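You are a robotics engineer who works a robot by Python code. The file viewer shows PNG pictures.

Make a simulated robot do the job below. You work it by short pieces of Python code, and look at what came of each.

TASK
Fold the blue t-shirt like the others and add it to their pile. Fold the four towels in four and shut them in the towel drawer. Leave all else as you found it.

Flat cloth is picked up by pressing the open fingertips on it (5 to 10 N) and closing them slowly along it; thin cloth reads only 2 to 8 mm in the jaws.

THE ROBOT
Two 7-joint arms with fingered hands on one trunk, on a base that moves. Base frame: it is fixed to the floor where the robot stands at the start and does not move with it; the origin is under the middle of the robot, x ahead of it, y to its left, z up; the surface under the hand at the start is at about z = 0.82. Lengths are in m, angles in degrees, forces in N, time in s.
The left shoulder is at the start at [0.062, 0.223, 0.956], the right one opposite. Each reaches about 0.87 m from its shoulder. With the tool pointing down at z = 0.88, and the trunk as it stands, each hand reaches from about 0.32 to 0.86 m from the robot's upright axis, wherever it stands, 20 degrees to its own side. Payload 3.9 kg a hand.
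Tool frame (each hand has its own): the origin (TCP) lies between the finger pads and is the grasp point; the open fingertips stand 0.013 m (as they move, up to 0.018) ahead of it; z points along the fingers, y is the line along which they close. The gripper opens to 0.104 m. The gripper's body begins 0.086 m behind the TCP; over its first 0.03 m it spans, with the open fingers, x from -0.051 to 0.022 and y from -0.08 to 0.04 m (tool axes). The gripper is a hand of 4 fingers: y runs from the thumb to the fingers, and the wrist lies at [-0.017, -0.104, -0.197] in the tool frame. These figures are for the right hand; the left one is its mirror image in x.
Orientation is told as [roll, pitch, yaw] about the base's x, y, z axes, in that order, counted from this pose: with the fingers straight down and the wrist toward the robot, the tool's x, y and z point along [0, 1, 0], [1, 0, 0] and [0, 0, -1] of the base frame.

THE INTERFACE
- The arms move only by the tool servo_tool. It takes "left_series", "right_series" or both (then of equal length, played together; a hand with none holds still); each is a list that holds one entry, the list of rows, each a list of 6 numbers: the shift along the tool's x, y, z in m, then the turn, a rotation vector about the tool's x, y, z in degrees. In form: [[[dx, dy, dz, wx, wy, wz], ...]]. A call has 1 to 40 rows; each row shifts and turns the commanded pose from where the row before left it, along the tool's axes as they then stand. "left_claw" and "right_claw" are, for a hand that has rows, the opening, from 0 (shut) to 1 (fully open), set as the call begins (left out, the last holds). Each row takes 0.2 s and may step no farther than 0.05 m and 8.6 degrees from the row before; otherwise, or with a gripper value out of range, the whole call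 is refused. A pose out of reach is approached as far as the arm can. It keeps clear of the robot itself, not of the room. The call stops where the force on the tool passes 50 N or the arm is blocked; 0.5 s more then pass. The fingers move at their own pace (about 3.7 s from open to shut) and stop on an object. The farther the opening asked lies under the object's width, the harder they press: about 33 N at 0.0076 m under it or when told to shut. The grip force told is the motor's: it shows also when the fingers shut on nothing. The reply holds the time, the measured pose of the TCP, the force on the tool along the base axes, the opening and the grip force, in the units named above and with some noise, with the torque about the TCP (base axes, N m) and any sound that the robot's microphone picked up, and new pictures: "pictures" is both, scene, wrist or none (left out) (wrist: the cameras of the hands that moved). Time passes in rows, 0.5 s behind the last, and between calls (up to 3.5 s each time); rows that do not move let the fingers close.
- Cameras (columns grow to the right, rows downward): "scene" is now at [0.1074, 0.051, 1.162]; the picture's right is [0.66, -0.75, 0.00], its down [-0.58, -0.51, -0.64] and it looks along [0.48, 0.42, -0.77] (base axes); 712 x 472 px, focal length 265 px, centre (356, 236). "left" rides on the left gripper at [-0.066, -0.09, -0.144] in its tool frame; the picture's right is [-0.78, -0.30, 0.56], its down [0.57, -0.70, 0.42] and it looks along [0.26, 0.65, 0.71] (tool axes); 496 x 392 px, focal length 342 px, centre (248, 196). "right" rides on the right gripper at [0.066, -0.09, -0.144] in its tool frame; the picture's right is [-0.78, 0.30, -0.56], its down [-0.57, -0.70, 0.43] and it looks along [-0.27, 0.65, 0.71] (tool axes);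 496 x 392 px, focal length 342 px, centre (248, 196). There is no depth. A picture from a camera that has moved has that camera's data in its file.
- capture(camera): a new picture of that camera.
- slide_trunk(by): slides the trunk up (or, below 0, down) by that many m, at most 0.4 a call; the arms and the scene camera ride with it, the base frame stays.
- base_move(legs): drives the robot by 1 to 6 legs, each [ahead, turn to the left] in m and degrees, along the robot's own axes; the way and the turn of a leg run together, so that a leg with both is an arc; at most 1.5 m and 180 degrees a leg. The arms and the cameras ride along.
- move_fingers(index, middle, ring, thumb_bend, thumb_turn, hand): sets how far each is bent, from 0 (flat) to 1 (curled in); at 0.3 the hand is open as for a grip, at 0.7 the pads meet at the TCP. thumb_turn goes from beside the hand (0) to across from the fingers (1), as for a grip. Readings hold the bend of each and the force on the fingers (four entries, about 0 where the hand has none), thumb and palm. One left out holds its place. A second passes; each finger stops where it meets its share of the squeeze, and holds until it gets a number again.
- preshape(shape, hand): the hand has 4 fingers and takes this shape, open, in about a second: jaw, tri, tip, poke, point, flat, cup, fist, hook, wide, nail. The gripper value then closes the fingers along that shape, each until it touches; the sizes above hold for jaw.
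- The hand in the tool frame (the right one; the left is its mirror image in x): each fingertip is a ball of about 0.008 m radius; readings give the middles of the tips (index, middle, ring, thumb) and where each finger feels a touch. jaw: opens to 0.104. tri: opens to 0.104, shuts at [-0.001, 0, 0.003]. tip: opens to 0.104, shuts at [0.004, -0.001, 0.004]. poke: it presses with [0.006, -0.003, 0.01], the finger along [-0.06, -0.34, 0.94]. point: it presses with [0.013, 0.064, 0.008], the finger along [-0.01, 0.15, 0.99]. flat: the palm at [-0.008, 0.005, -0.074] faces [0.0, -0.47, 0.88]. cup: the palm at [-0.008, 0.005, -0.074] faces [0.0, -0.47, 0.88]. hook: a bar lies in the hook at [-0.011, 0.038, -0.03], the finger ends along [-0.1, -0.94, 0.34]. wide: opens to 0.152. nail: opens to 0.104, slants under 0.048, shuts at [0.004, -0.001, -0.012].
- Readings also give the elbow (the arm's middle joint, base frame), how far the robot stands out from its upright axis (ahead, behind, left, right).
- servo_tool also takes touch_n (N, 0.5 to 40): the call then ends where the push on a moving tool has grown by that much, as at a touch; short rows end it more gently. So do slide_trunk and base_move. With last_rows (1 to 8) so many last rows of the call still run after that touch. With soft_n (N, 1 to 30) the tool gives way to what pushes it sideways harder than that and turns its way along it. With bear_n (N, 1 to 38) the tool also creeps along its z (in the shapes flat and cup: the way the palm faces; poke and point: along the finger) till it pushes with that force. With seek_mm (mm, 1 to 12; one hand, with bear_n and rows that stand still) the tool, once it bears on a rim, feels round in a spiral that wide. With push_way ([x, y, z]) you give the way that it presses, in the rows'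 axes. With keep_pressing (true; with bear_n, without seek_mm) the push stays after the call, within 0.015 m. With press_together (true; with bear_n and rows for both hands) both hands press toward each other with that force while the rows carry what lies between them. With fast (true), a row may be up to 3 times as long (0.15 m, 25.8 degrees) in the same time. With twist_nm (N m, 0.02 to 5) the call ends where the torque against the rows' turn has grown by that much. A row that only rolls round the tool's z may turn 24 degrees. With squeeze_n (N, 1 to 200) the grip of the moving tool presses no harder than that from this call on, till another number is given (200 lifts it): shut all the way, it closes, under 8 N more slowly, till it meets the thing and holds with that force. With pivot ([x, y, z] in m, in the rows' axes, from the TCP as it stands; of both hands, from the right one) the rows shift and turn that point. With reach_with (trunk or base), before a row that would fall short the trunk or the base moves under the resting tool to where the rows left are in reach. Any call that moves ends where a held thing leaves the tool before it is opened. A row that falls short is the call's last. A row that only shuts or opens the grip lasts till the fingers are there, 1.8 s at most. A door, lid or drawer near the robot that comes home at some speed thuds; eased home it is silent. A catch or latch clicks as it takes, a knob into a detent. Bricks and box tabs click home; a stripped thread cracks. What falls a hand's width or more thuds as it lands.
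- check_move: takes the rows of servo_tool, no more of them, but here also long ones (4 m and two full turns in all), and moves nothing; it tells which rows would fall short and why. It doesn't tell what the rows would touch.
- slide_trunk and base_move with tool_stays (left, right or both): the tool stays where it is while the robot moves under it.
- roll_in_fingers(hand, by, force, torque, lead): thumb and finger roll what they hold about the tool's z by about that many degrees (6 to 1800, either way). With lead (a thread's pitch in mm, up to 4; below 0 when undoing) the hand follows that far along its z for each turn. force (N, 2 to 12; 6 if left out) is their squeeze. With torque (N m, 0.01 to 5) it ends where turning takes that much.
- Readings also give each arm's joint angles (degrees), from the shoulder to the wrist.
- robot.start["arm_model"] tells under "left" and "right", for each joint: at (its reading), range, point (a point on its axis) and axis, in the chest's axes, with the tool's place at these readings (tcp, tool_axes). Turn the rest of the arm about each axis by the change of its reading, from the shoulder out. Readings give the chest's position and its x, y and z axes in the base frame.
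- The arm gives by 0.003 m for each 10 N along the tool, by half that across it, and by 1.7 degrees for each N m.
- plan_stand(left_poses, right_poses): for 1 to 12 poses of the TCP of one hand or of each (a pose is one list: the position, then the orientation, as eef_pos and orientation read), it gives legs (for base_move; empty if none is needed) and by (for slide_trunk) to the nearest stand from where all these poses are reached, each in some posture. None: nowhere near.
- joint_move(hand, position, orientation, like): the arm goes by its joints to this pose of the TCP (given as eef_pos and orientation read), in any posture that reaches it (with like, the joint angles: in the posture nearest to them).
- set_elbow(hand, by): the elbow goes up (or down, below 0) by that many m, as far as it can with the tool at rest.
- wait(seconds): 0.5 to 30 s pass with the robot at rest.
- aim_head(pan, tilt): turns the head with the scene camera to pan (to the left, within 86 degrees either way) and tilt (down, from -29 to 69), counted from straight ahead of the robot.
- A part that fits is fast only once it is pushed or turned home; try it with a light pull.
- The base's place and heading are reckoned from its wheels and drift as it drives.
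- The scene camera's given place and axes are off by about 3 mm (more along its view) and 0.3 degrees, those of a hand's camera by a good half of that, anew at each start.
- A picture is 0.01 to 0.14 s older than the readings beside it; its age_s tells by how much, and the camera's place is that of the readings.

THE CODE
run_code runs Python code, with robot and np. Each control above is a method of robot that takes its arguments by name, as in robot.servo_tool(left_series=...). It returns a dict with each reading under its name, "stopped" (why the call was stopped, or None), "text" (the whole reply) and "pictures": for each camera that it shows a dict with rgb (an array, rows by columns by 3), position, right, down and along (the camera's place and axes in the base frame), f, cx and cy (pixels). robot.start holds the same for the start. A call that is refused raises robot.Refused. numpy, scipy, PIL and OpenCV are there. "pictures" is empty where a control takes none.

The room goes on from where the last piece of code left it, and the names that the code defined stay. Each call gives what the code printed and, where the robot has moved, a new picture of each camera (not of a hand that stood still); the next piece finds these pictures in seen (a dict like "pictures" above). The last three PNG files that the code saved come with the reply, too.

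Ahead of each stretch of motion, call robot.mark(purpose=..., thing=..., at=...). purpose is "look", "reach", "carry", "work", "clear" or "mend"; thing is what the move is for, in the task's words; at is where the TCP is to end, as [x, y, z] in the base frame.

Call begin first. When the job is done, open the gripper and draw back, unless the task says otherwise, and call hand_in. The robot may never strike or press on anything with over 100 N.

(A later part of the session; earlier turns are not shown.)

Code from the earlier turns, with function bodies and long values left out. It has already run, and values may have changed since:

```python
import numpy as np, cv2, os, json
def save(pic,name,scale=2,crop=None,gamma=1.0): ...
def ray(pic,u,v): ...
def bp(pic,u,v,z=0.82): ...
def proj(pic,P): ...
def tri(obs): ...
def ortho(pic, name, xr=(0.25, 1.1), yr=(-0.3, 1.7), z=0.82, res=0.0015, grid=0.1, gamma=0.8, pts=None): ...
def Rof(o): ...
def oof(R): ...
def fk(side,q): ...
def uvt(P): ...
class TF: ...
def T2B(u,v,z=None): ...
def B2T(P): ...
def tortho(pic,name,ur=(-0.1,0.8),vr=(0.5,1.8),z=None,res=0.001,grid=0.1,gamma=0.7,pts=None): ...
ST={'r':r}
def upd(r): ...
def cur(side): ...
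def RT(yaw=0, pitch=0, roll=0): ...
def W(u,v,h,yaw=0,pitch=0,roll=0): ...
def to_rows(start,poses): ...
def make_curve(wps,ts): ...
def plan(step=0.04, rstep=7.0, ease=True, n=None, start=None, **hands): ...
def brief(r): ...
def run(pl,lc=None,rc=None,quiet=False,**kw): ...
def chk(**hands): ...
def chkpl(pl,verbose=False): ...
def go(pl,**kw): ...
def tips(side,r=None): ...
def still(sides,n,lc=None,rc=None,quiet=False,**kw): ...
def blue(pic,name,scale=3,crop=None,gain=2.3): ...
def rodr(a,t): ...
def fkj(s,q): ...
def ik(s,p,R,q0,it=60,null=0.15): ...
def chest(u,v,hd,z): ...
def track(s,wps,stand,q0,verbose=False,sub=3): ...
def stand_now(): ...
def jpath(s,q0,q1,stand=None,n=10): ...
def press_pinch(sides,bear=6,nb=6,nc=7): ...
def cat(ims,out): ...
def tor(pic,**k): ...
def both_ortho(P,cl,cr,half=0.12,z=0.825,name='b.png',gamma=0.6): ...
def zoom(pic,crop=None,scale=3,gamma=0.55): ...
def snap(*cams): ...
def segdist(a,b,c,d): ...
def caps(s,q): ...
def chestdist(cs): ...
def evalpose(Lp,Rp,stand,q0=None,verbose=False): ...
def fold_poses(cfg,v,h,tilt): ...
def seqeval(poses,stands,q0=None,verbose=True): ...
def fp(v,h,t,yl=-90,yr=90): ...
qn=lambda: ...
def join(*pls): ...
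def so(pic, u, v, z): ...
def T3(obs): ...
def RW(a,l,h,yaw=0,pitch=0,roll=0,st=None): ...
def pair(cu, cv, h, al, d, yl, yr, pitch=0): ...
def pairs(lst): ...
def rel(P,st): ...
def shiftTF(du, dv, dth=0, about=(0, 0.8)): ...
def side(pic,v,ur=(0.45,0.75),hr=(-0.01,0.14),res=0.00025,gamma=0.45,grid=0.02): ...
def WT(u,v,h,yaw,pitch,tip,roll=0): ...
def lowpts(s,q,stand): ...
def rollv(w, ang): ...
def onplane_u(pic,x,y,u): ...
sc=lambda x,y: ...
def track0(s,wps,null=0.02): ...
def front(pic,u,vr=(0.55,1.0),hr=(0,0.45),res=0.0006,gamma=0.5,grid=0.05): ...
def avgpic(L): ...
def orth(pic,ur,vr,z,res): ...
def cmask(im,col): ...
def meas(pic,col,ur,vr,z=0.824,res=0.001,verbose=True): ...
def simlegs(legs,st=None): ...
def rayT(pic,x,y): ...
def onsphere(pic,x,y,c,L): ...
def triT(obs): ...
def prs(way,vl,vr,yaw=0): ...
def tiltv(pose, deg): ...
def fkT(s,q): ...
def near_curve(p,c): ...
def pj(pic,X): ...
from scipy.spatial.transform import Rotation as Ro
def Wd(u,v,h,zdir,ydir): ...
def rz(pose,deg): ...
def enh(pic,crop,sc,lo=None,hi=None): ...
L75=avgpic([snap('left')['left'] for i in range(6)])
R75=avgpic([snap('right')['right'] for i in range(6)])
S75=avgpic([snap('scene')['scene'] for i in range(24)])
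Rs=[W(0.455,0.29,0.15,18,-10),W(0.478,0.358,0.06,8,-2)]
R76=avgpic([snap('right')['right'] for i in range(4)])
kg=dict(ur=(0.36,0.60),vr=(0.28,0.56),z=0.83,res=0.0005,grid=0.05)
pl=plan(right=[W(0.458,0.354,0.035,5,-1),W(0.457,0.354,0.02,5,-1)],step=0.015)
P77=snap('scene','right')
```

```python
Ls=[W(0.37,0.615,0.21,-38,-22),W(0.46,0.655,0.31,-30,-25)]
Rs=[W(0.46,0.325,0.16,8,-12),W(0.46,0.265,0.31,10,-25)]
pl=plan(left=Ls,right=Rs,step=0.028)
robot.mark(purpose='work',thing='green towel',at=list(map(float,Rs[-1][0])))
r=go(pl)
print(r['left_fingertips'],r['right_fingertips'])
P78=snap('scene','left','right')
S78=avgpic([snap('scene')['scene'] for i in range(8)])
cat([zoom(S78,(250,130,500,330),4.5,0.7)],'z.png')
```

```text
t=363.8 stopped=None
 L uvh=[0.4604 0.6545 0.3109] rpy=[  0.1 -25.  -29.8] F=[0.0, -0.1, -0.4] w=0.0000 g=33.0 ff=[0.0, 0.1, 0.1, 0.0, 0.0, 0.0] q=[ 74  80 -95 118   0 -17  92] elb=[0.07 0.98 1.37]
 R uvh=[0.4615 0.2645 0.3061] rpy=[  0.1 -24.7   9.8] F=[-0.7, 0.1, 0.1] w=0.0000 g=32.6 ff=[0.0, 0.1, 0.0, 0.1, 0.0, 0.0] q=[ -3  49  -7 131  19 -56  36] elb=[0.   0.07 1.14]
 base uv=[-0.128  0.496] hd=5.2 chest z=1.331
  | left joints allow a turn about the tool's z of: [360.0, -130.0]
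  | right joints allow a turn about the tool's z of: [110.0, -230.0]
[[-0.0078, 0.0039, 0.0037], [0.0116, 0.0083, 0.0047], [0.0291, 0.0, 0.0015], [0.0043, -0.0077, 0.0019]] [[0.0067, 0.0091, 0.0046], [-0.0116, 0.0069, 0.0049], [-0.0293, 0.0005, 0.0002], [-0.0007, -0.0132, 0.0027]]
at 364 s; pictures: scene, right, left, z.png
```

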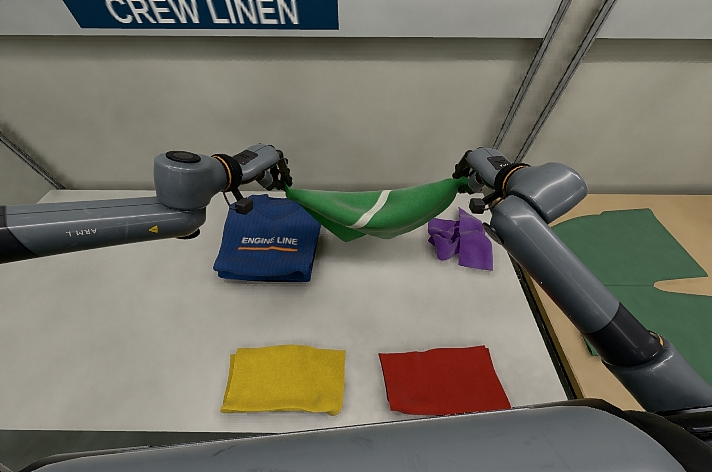

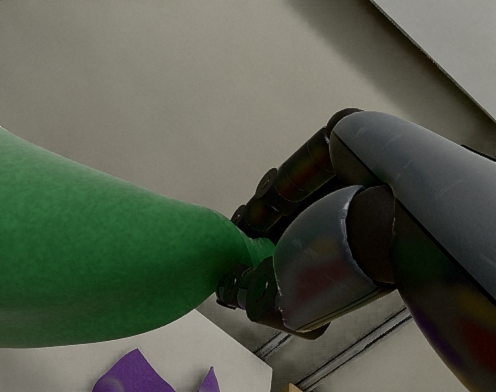

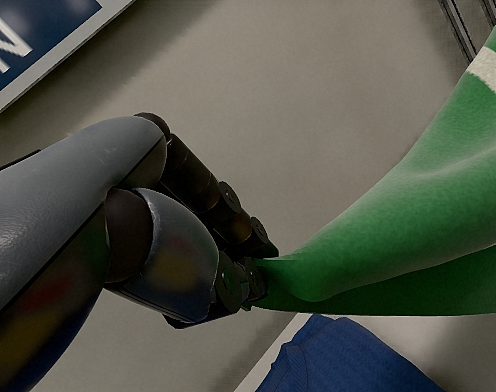

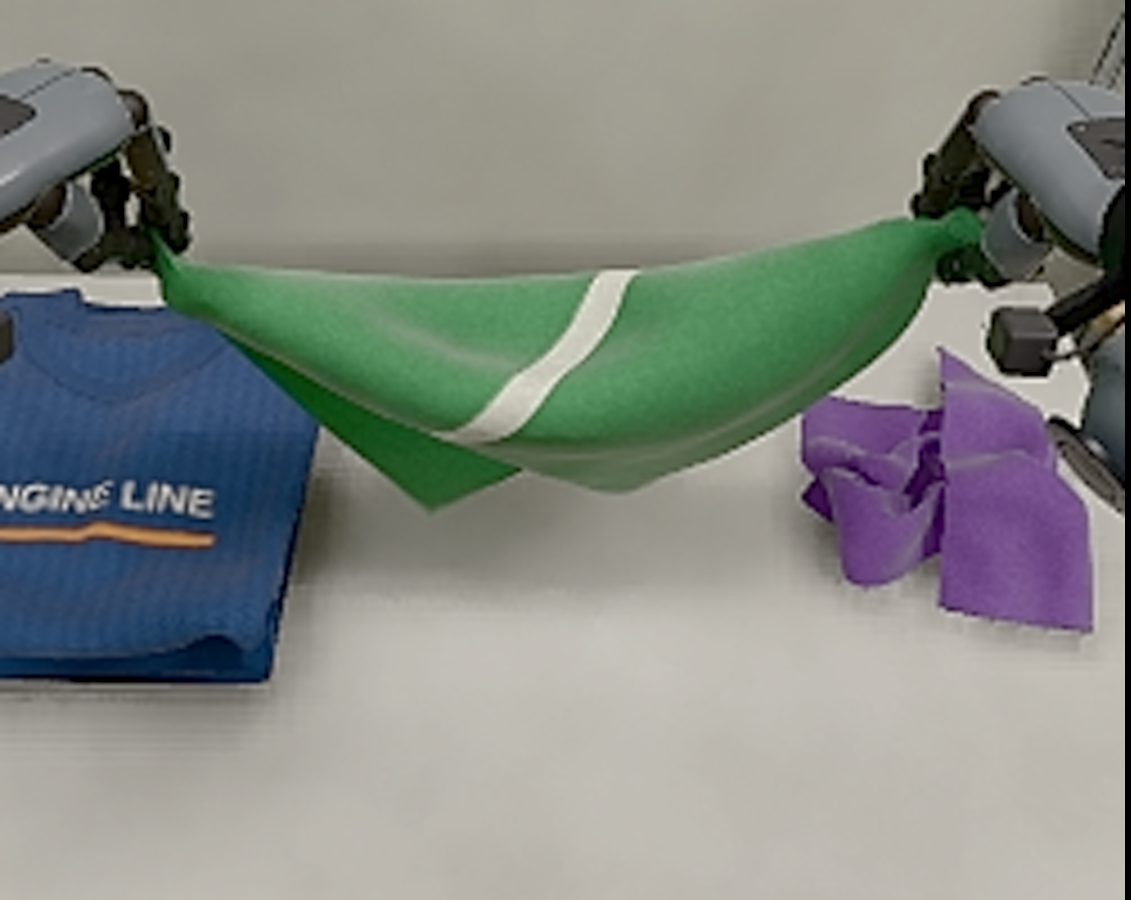

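```python
way=[(0.52,0.275,-25),(0.535,0.235,-27),(0.47,0.195,-28),(0.35,0.11,-25),(0.28,0.04,-20)]
vl=[0.645,0.635,0.632,0.63,0.63]
Ls=[W(u,v,h+0.005,-30,p) for (u,h,p),v in zip(way,vl)]
Rs=[W(u,v-0.395,h,10,p) for (u,h,p),v in zip(way,vl)]
pl=plan(left=Ls,right=Rs,step=0.024)
print(len(pl['left']))
robot.mark(purpose='work',thing='green towel',at=list(map(float,Rs[-1][0])))
r=go(pl)
print(r['left_fingertips'],r['right_fingertips'])
P79=snap('scene','left','right')
S79=avgpic([snap('scene')['scene'] for i in range(8)])
cat([zoom(S79,(270,200,500,370),4.5,0.7)],'z.png')
cat([tor(S79,ur=(0.15,0.70),vr=(0.1,0.75),z=0.828,res=0.0008,grid=0.05)],'o.png')
```

```text
21
t=368.6 stopped=None
 L uvh=[0.2795 0.6298 0.0448] rpy=[ -0.1 -20.3 -30.4] F=[0.1, 0.1, -0.2] w=0.0000 g=33.6 ff=[0.0, 0.1, 0.0, 0.0, 0.2, 0.0] q=[ 11  62 -69 109 -51 -21 100] elb=[-0.04  0.97  1.17]
 R uvh=[0.2797 0.2351 0.0405] rpy=[ -0.1 -20.2  10. ] F=[-0.9, -0.4, 0.7] w=0.0000 g=33.3 ff=[0.0, 0.0, 0.0, 0.1, 0.0, 0.1] q=[-42  26 -13 118  -7 -16  26] elb=[-0.21  0.16  1.12]
 base uv=[-0.128  0.496] hd=5.2 chest z=1.330
  | left joints allow a turn about the tool's z of: [320.0, -160.0]
  | right joints allow a turn about the tool's z of: [20.0, -310.0]
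[[-0.0077, 0.0042, 0.0043], [0.0116, 0.0083, 0.0047], [0.0291, 0.0, 0.0015], [0.0043, -0.0077, 0.0019]] [[0.0069, 0.008, 0.0039], [-0.0111, 0.006, 0.0049], [-0.0293, 0.0005, 0.0002], [-0.0007, -0.0132, 0.0027]]
at 369 s; pictures: scene, right, left, z.png, o.png
```

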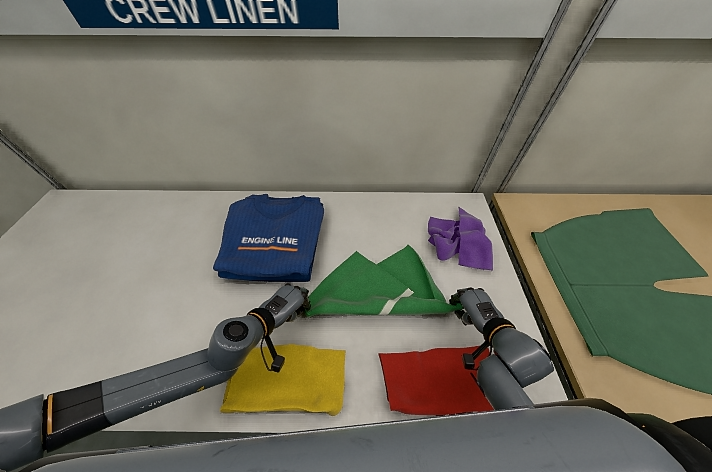

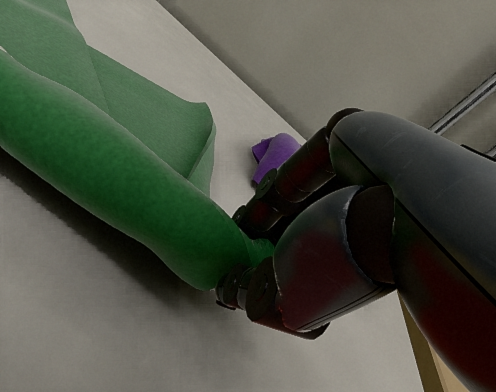

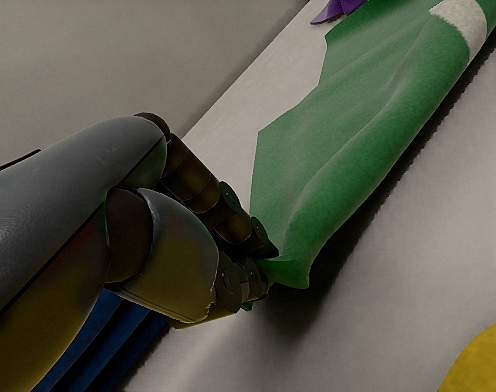

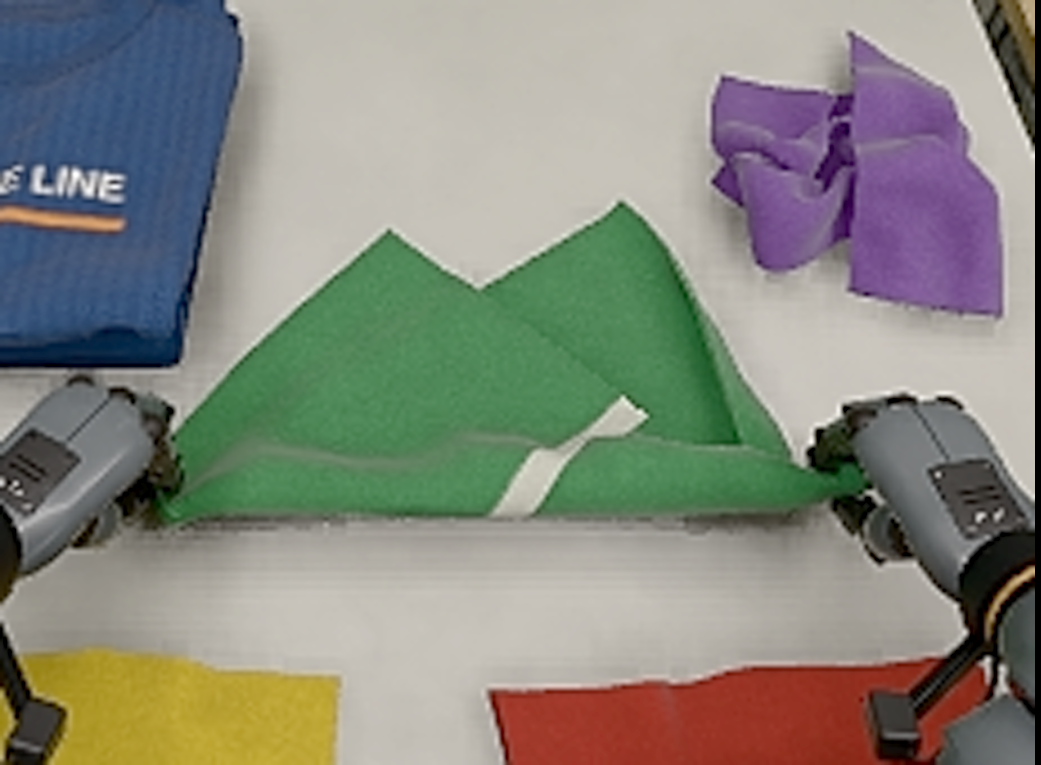

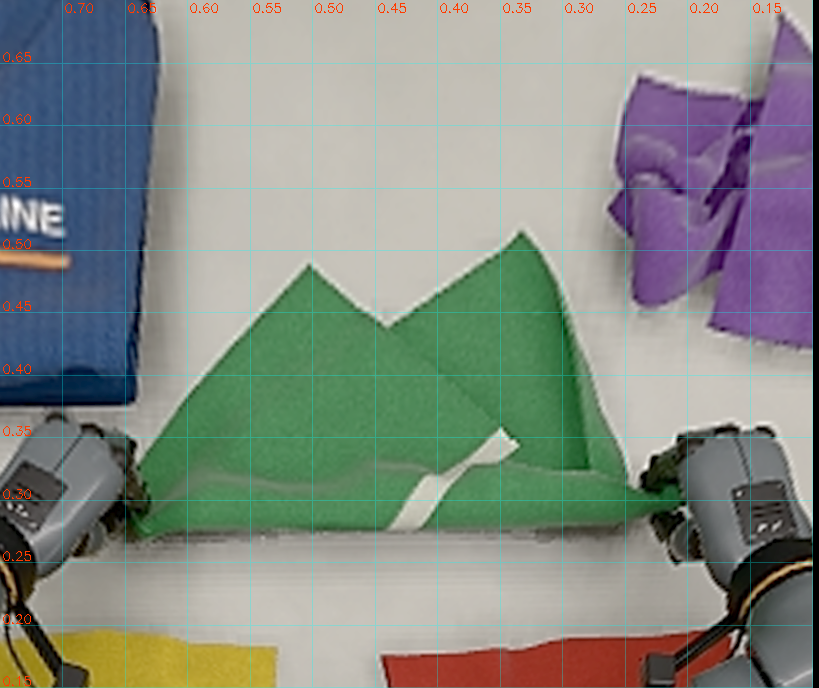

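```python
pl1=plan(right=[W(0.278,0.225,0.036,10,-10)],n=6,ease=False)
Rs=[W(0.275,0.195,0.06,10,-8),W(0.31,0.22,0.12,10,-6),W(0.41,0.42,0.12,8,-4),W(0.443,0.497,0.05,5,-2)]
pl2=plan(right=Rs,step=0.033,start={'right':pl1['right'][-1]})
robot.mark(purpose='reach',thing='green towel',at=list(map(float,W(0.443,0.497,0.01)[0])))
r=go(join(pl1,pl2),rc=0.47)
P80=snap('scene','right')
R80=avgpic([snap('right')['right'] for i in range(4)])
kg=dict(ur=(0.34,0.56),vr=(0.40,0.62),z=0.825,res=0.0004,grid=0.02)
cat([zoom(R80,(0,60,326,392),1.7,0.55),tor(R80,**kg)],'z.png')
print(tips('right'))
```

```text
t=373.5 stopped=None
 L uvh=[0.2797 0.6305 0.0447] rpy=[ -0.1 -20.2 -30.4] F=[-0.1, 0.0, -0.2] w=0.0000 g=33.0 ff=[0.1, 0.0, 0.0, 0.1, 0.0, 0.1] q=[ 11  62 -69 109 -51 -21 100] elb=[-0.04  0.97  1.17]
 R uvh=[0.4436 0.4964 0.0493] rpy=[ 0.  -1.8  5. ] F=[-0.6, -0.9, 0.7] w=0.0492 g=0.0 ff=[0.0, 0.0, 0.1, 0.0, 0.1, 0.0] q=[ 16  15 -44  89  -9 -64  54] elb=[0.07 0.24 1.06]
 base uv=[-0.128  0.496] hd=5.2 chest z=1.330
  | right joints allow a turn about the tool's z of: [50.0, -140.0]
[[0.47500467 0.50856973 0.86741384]
 [0.47734062 0.48769429 0.8677294 ]
 [0.47767459 0.4670436  0.87038409]
 [0.41082281 0.49286228 0.86686198]]
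at 373 s; pictures: scene, right, z.png
```

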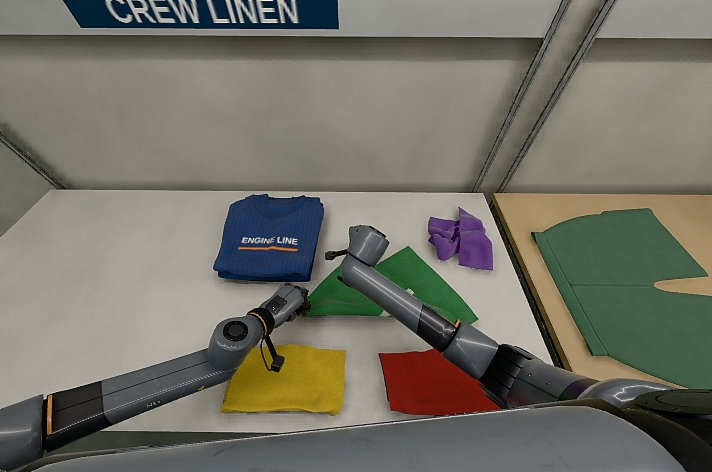

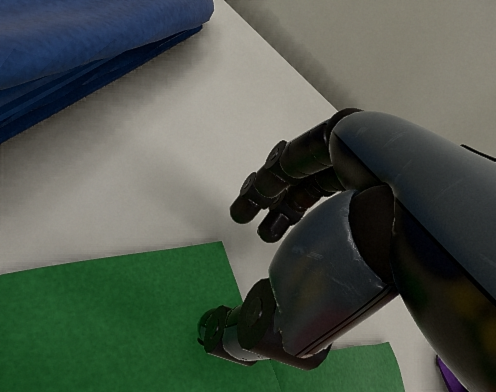

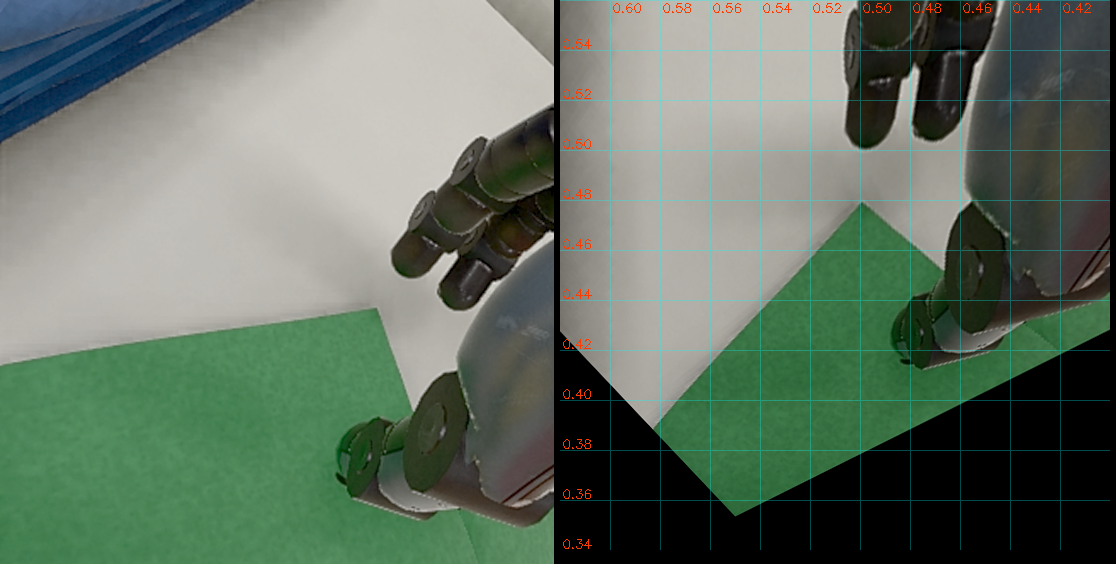

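```python
pl=plan(right=[W(0.440,0.496,0.016,5,-1.0)],step=0.014)
r=go(pl,quiet=True)
r=press_pinch(['right'],bear=8,nb=5)
print(ST['r']['right_fingertips'])
P81=snap('scene','right')
cat([zoom(P81['right'],(100,160,326,392),3,0.55)],'z.png')
```

```text
t=375.9 stopped=None
 L uvh=[0.2791 0.6302 0.0451] rpy=[ -0.1 -20.3 -30.4] F=[0.1, -0.2, -0.1] w=0.0000 g=33.0 ff=[0.0, 0.0, 0.0, 0.1, 0.0, 0.0] q=[ 11  62 -69 109 -51 -21 100] elb=[-0.04  0.97  1.17]
 R uvh=[0.4402 0.4965 0.0113] rpy=[ 0.  -0.6  5.1] F=[-1.1, -2.0, 7.4] w=0.0495 g=0.0 ff=[0.0, 0.0, 0.0, 0.0, 0.0, 0.0] q=[ 16  14 -45  82 -10 -60  56] elb=[0.07 0.25 1.06]
 base uv=[-0.128  0.496] hd=5.2 chest z=1.330
  | right joints allow a turn about the tool's z of: [50.0, -130.0]
right [[0.4715 0.5088 0.8287]
 [0.4739 0.4879 0.829 ]
 [0.4743 0.4673 0.8317]
 [0.4065 0.4922 0.8308]]
t=379.7 stopped=None
 L uvh=[0.2794 0.6304 0.0451] rpy=[ -0.1 -20.3 -30.4] F=[0.1, 0.2, -0.2] w=0.0000 g=33.1 ff=[0.1, 0.1, 0.0, 0.0, 0.1, 0.0] q=[ 11  62 -69 109 -51 -21 100] elb=[-0.04  0.97  1.17]
 R uvh=[0.44   0.4969 0.0096] rpy=[ 0.  -1.   5.1] F=[-0.6, -1.0, 7.4] w=0.0000 g=32.5 ff=[0.0, 0.0, 0.0, 0.0, 0.1, 0.1] q=[ 16  14 -45  82 -10 -59  56] elb=[0.07 0.25 1.06]
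 base uv=[-0.128  0.496] hd=5.2 chest z=1.330
  | right joints allow a turn about the tool's z of: [50.0, -130.0]
[[0.0072, -0.0004, 0.003], [-0.0108, -0.0023, 0.0032], [-0.029, 0.0008, 0.0003], [-0.0025, -0.0048, 0.0016]]
at 380 s; pictures: scene, right, z.png
```

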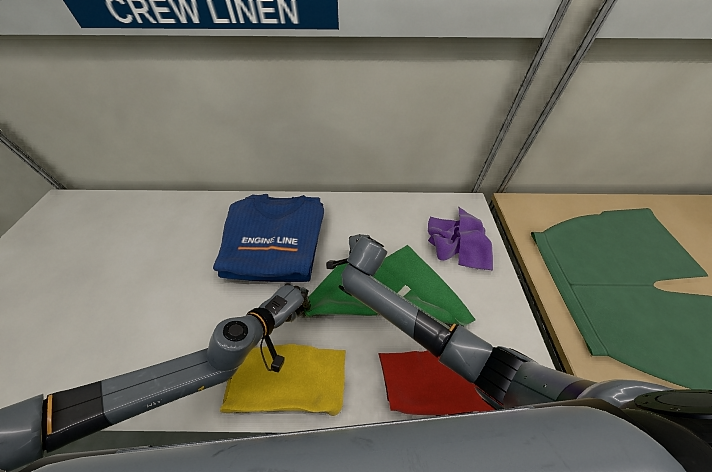

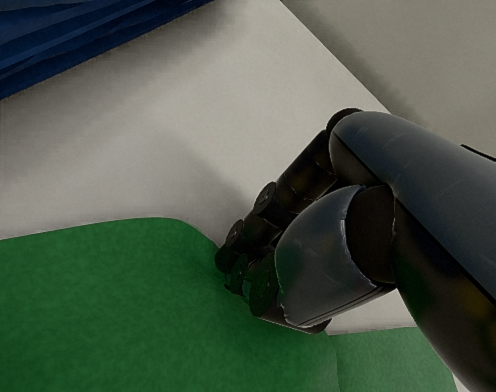

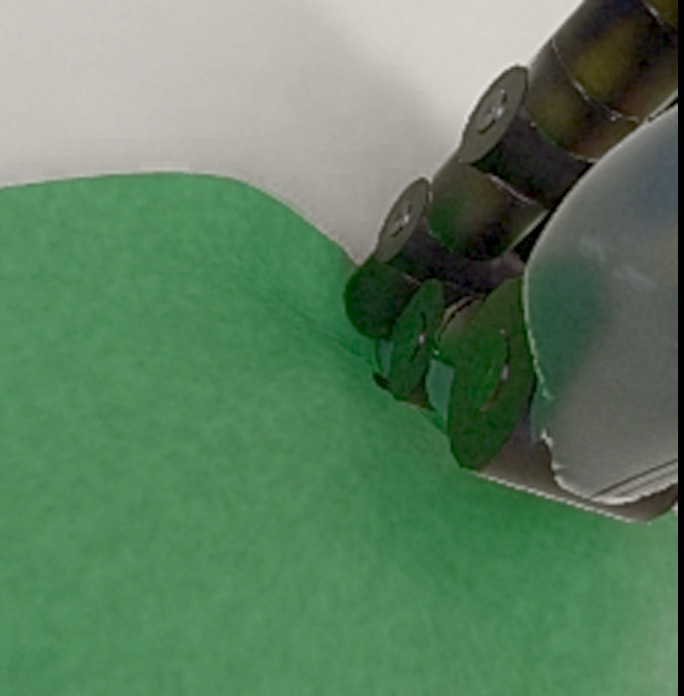

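```python
robot.mark(purpose='mend',thing='green towel',at=list(map(float,W(0.44,0.497,0.01)[0])))
pl=plan(right=[W(0.438,0.497,0.045,5,-2.8)],n=4,ease=False)
pl={k:list(v)+[v[-1]]*3 for k,v in pl.items()}
r=go(pl,rc=0.5)
R82=avgpic([snap('right')['right'] for i in range(4)])
cat([zoom(R82,(0,60,326,392),1.7,0.55),tor(R82,**kg)],'z.png')
print(tips('right'))
```

```text
t=381.2 stopped=None
 L uvh=[0.2798 0.6305 0.0449] rpy=[ -0.1 -20.2 -30.4] F=[0.1, 0.0, -0.1] w=0.0000 g=33.4 ff=[0.0, 0.0, 0.0, 0.1, 0.0, 0.0] q=[ 11  62 -69 109 -51 -21 100] elb=[-0.04  0.97  1.17]
 R uvh=[0.4373 0.4966 0.0407] rpy=[ 0.  -2.5  4.7] F=[-0.7, -0.8, 0.2] w=0.0519 g=0.1 ff=[0.0, 0.0, 0.0, 0.0, 0.0, 0.0] q=[ 14  14 -44  89 -11 -63  55] elb=[0.07 0.24 1.06]
 base uv=[-0.128  0.496] hd=5.2 chest z=1.330
  | right joints allow a turn about the tool's z of: [50.0, -150.0]
[[0.47006711 0.5086481  0.86046477]
 [0.47285144 0.48860979 0.86011313]
 [0.4738877  0.4677239  0.86458704]
 [0.40294764 0.49354145 0.85758983]]
at 381 s; pictures: scene, right, z.png
```

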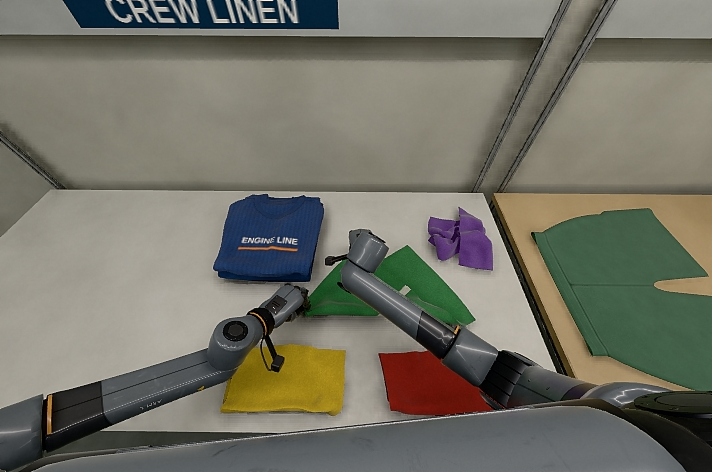

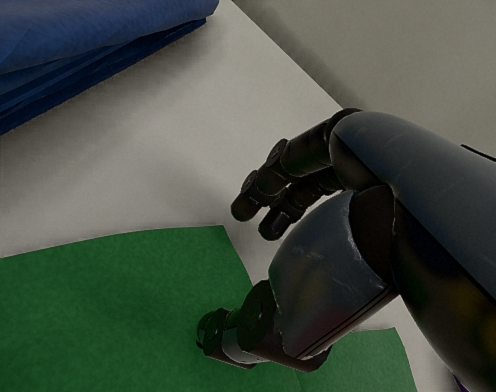

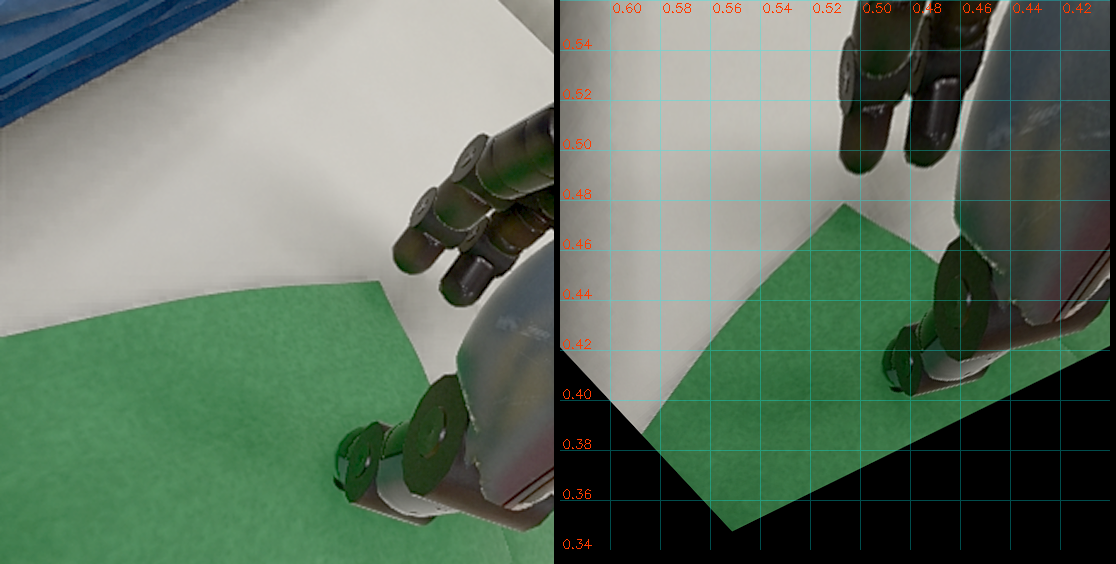

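```python
pl=plan(right=[W(0.438,0.503,0.016,3,-2.3)],step=0.012)
r=go(pl,quiet=True)
r=press_pinch(['right'],bear=9,nb=5)
print(ST['r']['right_fingertips'])
P83=snap('scene','right')
cat([zoom(P83['right'],(100,160,326,392),3,0.55)],'z.png')
```

```text
t=383.7 stopped=None
 L uvh=[0.279  0.6304 0.0449] rpy=[ -0.1 -20.3 -30.4] F=[-0.3, 0.1, -0.1] w=0.0000 g=32.7 ff=[0.1, 0.0, 0.0, 0.0, 0.0, 0.1] q=[ 11  62 -69 109 -51 -21 100] elb=[-0.04  0.97  1.17]
 R uvh=[0.4387 0.5034 0.013 ] rpy=[ 0.  -2.2  3. ] F=[-1.0, -0.6, 8.4] w=0.0522 g=0.0 ff=[0.0, 0.0, 0.0, 0.0, 0.1, 0.0] q=[ 15  12 -45  82 -14 -60  59] elb=[0.07 0.26 1.06]
 base uv=[-0.128  0.496] hd=5.2 chest z=1.330
  | right joints allow a turn about the tool's z of: [40.0, -130.0]
right [[0.4718 0.5145 0.8326]
 [0.474  0.4944 0.8322]
 [0.4744 0.4735 0.8367]
 [0.4045 0.5008 0.8307]]
t=387.7 stopped=None
 L uvh=[0.279  0.6302 0.0451] rpy=[ -0.1 -20.3 -30.4] F=[1.2, -1.0, -0.4] w=0.0000 g=33.5 ff=[0.1, 0.0, 0.1, 0.0, 0.0, 0.1] q=[ 11  62 -69 109 -51 -21 100] elb=[-0.04  0.97  1.17]
 R uvh=[0.4391 0.5037 0.0092] rpy=[ 0.1 -2.7  3. ] F=[-2.1, -0.7, 9.7] w=0.0000 g=32.9 ff=[0.1, 0.0, 0.0, 0.1, 0.1, 0.1] q=[ 15  12 -45  81 -15 -59  59] elb=[0.07 0.26 1.06]
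 base uv=[-0.128  0.496] hd=5.2 chest z=1.330
  | right joints allow a turn about the tool's z of: [40.0, -130.0]
[[0.0071, -0.0001, 0.0033], [-0.0112, -0.0016, 0.0027], [-0.0286, -0.0006, 0.0001], [-0.0025, -0.0048, 0.0006]]
at 388 s; pictures: scene, right, z.png
```

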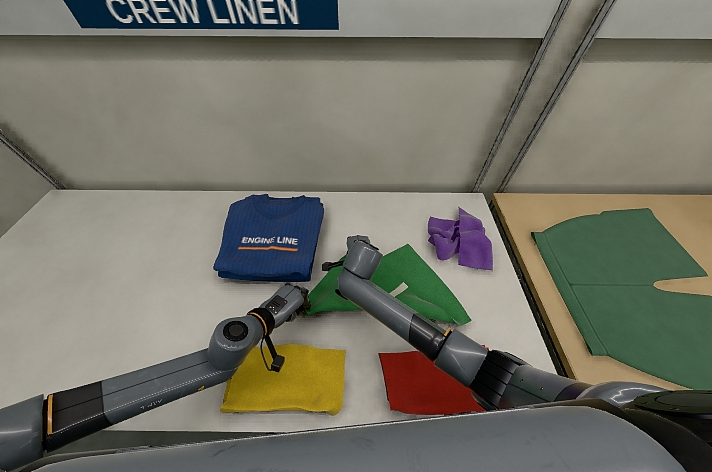

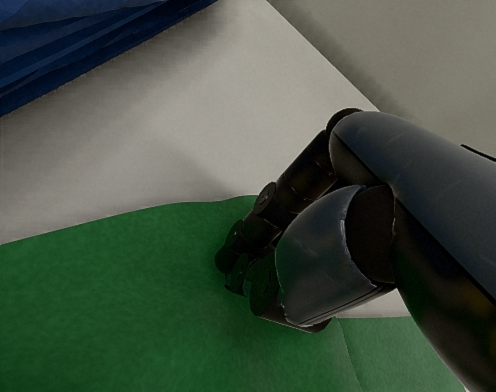

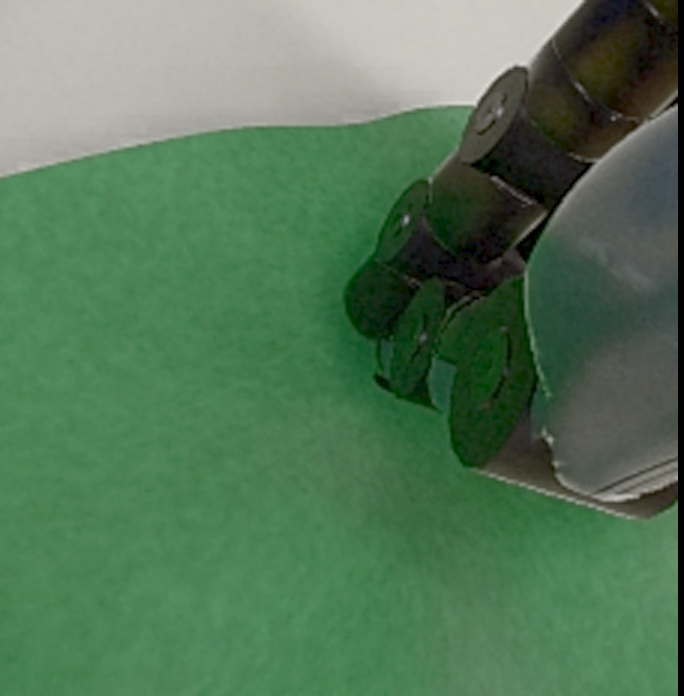

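```python
print(ST['r']['right_wrist_torque'])
pl=plan(right=[W(0.445,0.507,0.05,-5,-1.5)],n=4,ease=False)
pl={k:list(v)+[v[-1]]*3 for k,v in pl.items()}
r=go(pl,rc=0.52)
print(r['right_wrist_torque'],r['right_mean force'])
R84=avgpic([snap('right')['right'] for i in range(6)]); S84=avgpic([snap('scene')['scene'] for i in range(8)]); L84=avgpic([snap('left')['left'] for i in range(6)])
kg=dict(ur=(0.34,0.56),vr=(0.40,0.62),z=0.825,res=0.0004,grid=0.02)
cat([tor(L84,**kg),tor(R84,**kg)],'z.png')
cat([tor(S84,ur=(0.15,0.60),vr=(0.1,0.75),z=0.826,res=0.0008,grid=0.05)],'o.png')
print(tips('right'))
```

```text
[0.02, -0.05, 0.04]
t=389.2 stopped=None
 L uvh=[0.2796 0.6304 0.0447] rpy=[ -0.1 -20.2 -30.4] F=[0.2, 0.0, 0.0] w=0.0000 g=32.6 ff=[0.0, 0.0, 0.2, 0.0, 0.0, 0.0] q=[ 11  62 -69 109 -51 -21 100] elb=[-0.04  0.97  1.17]
 R uvh=[0.445  0.5064 0.0458] rpy=[ 0.1 -1.4 -5.1] F=[-0.7, -0.8, 0.4] w=0.0531 g=0.0 ff=[0.1, 0.1, 0.0, 0.1, 0.0, 0.0] q=[ 19  12 -47  84 -12 -70  66] elb=[0.09 0.26 1.07]
 base uv=[-0.128  0.496] hd=5.2 chest z=1.330
  | right joints allow a turn about the tool's z of: [50.0, -150.0]
[0.09, -0.07, 0.07] [-0.67, -0.75, 0.4]
[[0.47987623 0.51316208 0.86455147]
 [0.47802024 0.49224377 0.86481474]
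 [0.47733498 0.47061452 0.86800785]
 [0.40908125 0.5094817  0.86351884]]
at 389 s; pictures: scene, right, z.png, o.png
```

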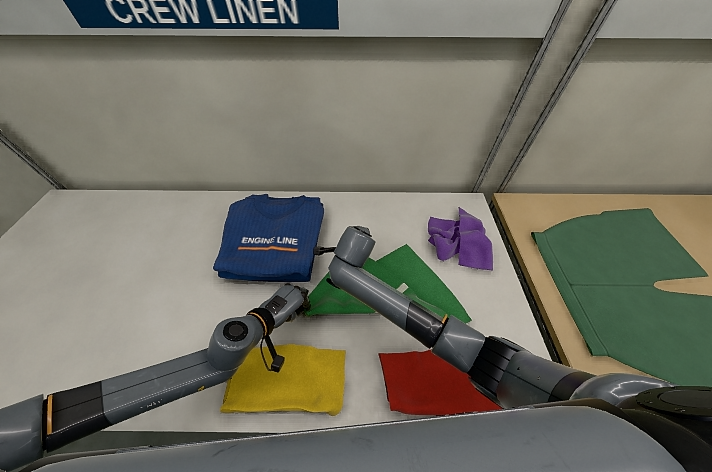

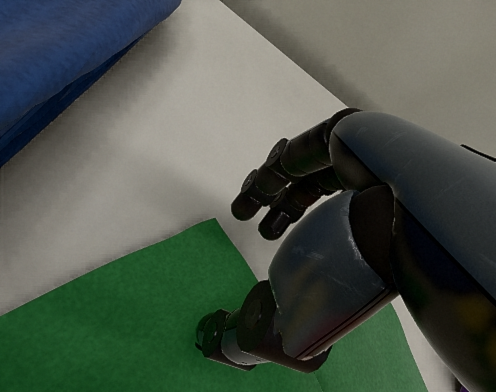

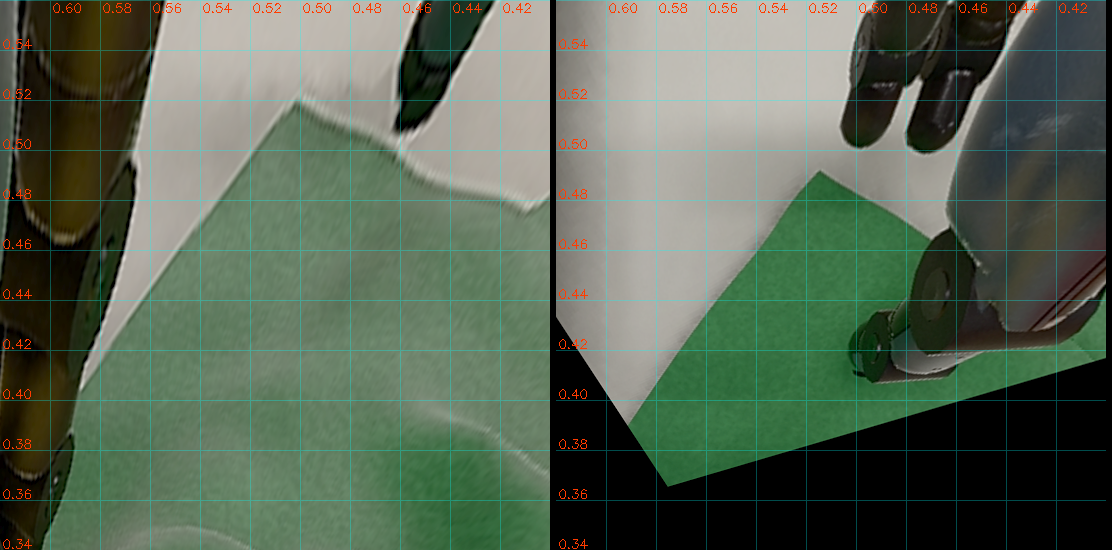

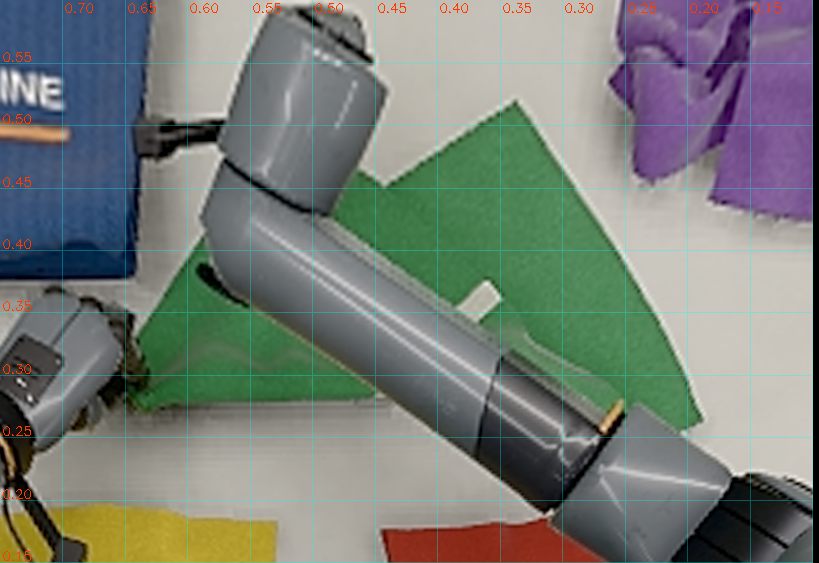

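```python
def base_ft(sides):
    r=ST['r']; return {s:(np.array(r[s+'_mean force'] if s+'_mean force' in r else r[s+'_ft_force']),np.array(r[s+'_wrist_torque'])) for s in sides}
def load_off(s,b):
    r=ST['r']; F=np.array(r[s+'_mean force'] if s+'_mean force' in r else r[s+'_ft_force'])-b[s][0]; T=np.array(r[s+'_wrist_torque'])-b[s][1]
    R=cur(s)[1]; Ft=R.T@F; Tt=R.T@T
    # contact about 0.011 ahead of the TCP along z:  Tx = y*Fz - z*Fy
    y=(Tt[0]+0.011*Ft[1])/Ft[2]; x=-(Tt[1]-0.011*Ft[0])/Ft[2]
    return round(float(y),4),round(float(x),4),Ft.round(1)
b=base_ft(['right'])
pl=plan(right=[W(0.440,0.516,0.016,-12,-1.5)],step=0.012)
r=go(pl,quiet=True)
r=still(['right'],6,bear_n=9)
print(load_off('right',b)); print(tips('right'))
```

```text
t=392.4 stopped=None
 L uvh=[0.2791 0.6302 0.0448] rpy=[ -0.1 -20.3 -30.4] F=[-0.1, 0.2, 0.2] w=0.0000 g=32.3 ff=[0.0, 0.0, 0.0, 0.0, 0.0, 0.1] q=[ 11  61 -69 109 -51 -21 100] elb=[-0.04  0.97  1.17]
 R uvh=[0.4401 0.5162 0.0106] rpy=[  0.   -1.2 -12.1] F=[-0.7, -1.3, 7.6] w=0.0537 g=0.1 ff=[0.0, 0.1, 0.0, 0.0, 0.0, 0.1] q=[ 23  12 -54  76 -12 -70  81] elb=[0.1  0.27 1.07]
 base uv=[-0.128  0.496] hd=5.2 chest z=1.331
  | right joints allow a turn about the tool's z of: [50.0, -140.0]
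(-0.0363, -0.0122, array([-0.3, -0. , -5.8]))
[[0.47690336 0.51833447 0.82954429]
 [0.47114947 0.49808967 0.82951497]
 [0.46784465 0.47670842 0.83274149]
 [0.40482165 0.52360214 0.82844472]]
at 392 s; pictures: scene, right
```

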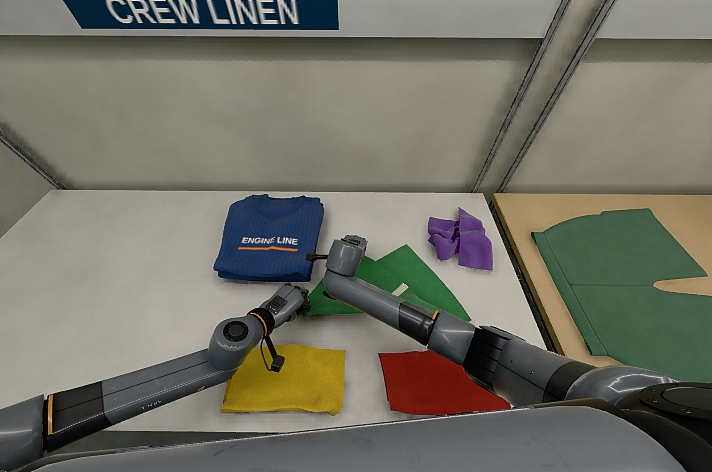

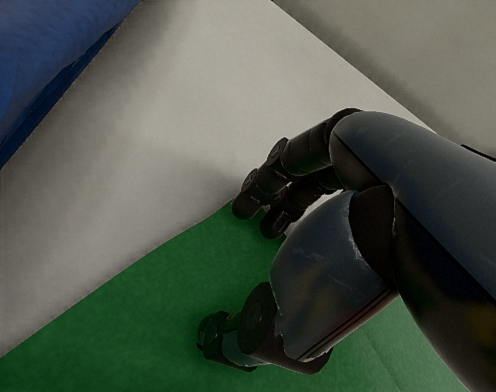

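```python
def dpitch(s,deg,n=4,**kw):
    # pitch>0: tips swing to the thumb side = turn about +x of the tool
    sg=np.sign((Ro.from_matrix(W(0,0,0,0,0)[1].T@W(0,0,0,0,5)[1]).as_rotvec())[0])
    rows=[[0,0,0,float(sg*deg),0,0]]+[[0,0,0,0,0,0]]*(n-1)
    r=robot.servo_tool(**{s+'_series':[rows]},**kw); upd(r); return r
r=dpitch('right',1.0,n=5,bear_n=9); brief(r)
print(load_off('right',b)); print(tips('right'))
```

```text
t=393.5 stopped=None
 L uvh=[0.2789 0.6301 0.0454] rpy=[ -0.1 -20.3 -30.4] F=[0.2, 0.1, 0.0] w=0.0000 g=32.8 ff=[0.0, 0.0, 0.1, 0.0, 0.0, 0.0] q=[ 11  61 -69 109 -51 -21 100] elb=[-0.04  0.97  1.17]
 R uvh=[0.4405 0.5161 0.0107] rpy=[  0.   -0.4 -11.9] F=[0.0, -1.9, 9.0] w=0.0543 g=0.0 ff=[0.1, 0.0, 0.0, 0.1, 0.0, 0.0] q=[ 24  12 -54  76 -11 -70  80] elb=[0.1  0.27 1.07]
 base uv=[-0.128  0.496] hd=5.2 chest z=1.331
  | right joints allow a turn about the tool's z of: [50.0, -140.0]
(-0.0081, -0.0074, array([-1.5,  0.2, -8.7]))
[[0.47724457 0.51835134 0.82914793]
 [0.47156111 0.49808664 0.82913815]
 [0.46837492 0.47668476 0.83234715]
 [0.40513672 0.52336909 0.82904806]]
at 394 s; pictures: scene
```

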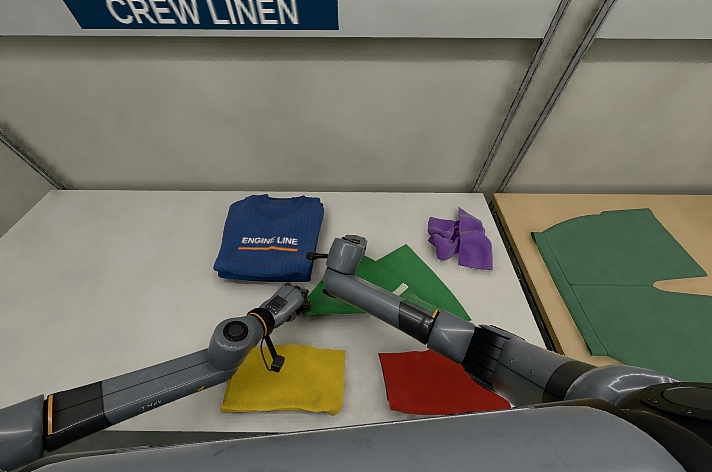

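```python
r=still(['right'],7,rc=0,bear_n=10)
print(ST['r']['right_fingertips'])
P85=snap('scene','right')
cat([zoom(P85['right'],(100,160,326,392),3,0.55)],'z.png')
```

```text
t=397.3 stopped=None
 L uvh=[0.2789 0.6305 0.0452] rpy=[ -0.1 -20.3 -30.4] F=[0.0, 0.2, 0.1] w=0.0000 g=32.8 ff=[0.1, 0.0, 0.1, 0.1, 0.1, 0.0] q=[ 11  61 -69 109 -51 -21 100] elb=[-0.04  0.97  1.17]
 R uvh=[0.44   0.5172 0.0097] rpy=[  0.   -0.5 -11.8] F=[-2.3, -0.6, 9.6] w=0.0000 g=32.4 ff=[0.1, 0.1, 0.0, 0.0, 0.0, 0.0] q=[ 24  12 -54  76 -11 -70  80] elb=[0.1  0.27 1.07]
 base uv=[-0.128  0.496] hd=5.2 chest z=1.331
  | right joints allow a turn about the tool's z of: [50.0, -140.0]
[[0.0065, -0.0033, 0.0021], [-0.0112, -0.0002, 0.0024], [-0.0287, 0.0, 0.0016], [-0.0028, -0.0072, -0.0008]]
at 397 s; pictures: scene, right, z.png
```

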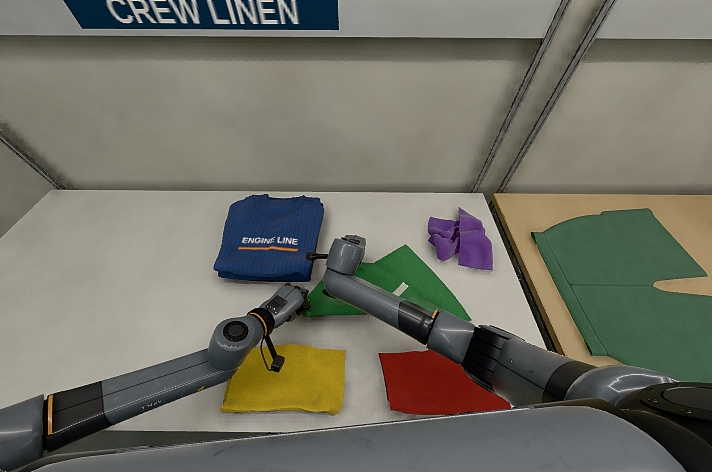

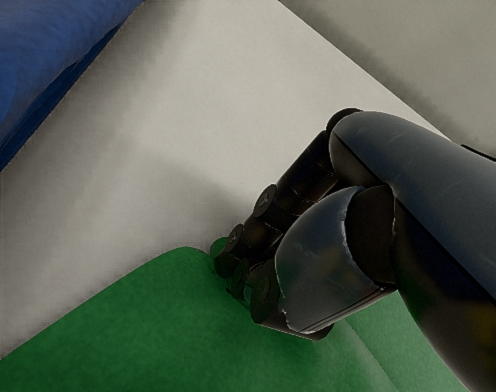

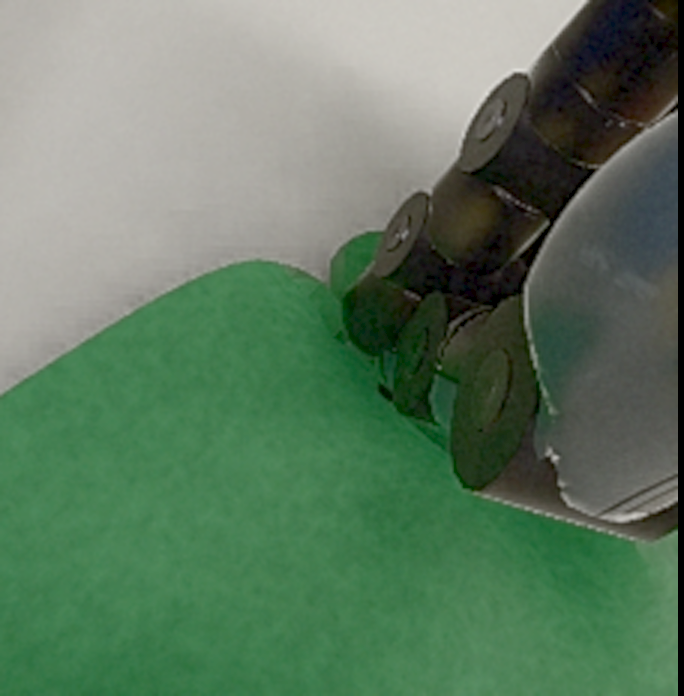

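```python
pl=plan(right=[W(0.44,0.517,0.045,-10,-1.9)],left=[W(0.298,0.612,0.03,-30,-20)],n=5,ease=False)
pl={k:list(v)+[v[-1]]*3 for k,v in pl.items()}
r=go(pl,rc=0.6)
R86=avgpic([snap('right')['right'] for i in range(6)])
kg=dict(ur=(0.34,0.56),vr=(0.40,0.62),z=0.825,res=0.0004,grid=0.02)
cat([zoom(R86,(0,60,326,392),1.7,0.55),tor(R86,**kg)],'z.png')
print(tips('right')); print(r['right_fingertips'],r['left_fingertips'])
```

```text
t=399.0 stopped=None
 L uvh=[0.2983 0.6119 0.0292] rpy=[  0.1 -19.6 -30. ] F=[0.2, 0.1, 0.4] w=0.0000 g=32.6 ff=[0.0, 0.0, 0.0, 0.1, 0.0, 0.1] q=[ 15  56 -72 104 -46 -23  96] elb=[-0.02  0.95  1.16]
 R uvh=[0.4401 0.5158 0.0401] rpy=[ -0.4  -1.5 -10.3] F=[-0.7, -0.1, 0.0] w=0.0642 g=0.1 ff=[0.0, 0.1, 0.1, 0.0, 0.0, 0.1] q=[ 23  14 -53  82 -11 -74  77] elb=[0.1  0.26 1.07]
 base uv=[-0.128  0.496] hd=5.2 chest z=1.331
  | left joints allow a turn about the tool's z of: [140.0, -70.0]
  | right joints allow a turn about the tool's z of: [50.0, -150.0]
[[0.48013109 0.51826648 0.85875025]
 [0.47625432 0.49803678 0.85928863]
 [0.47243579 0.4763987  0.86334597]
 [0.40190591 0.52297575 0.85827803]]
[[0.0096, 0.0388, 0.0043], [-0.011, 0.0386, 0.0039], [-0.033, 0.0388, 0.0], [0.0003, -0.039, 0.0028]] [[-0.0073, 0.0031, 0.0037], [0.011, 0.0082, 0.0054], [0.0291, 0.0, 0.0015], [0.0055, -0.0073, 0.0021]]
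at 399 s; pictures: scene, right, left, z.png
```

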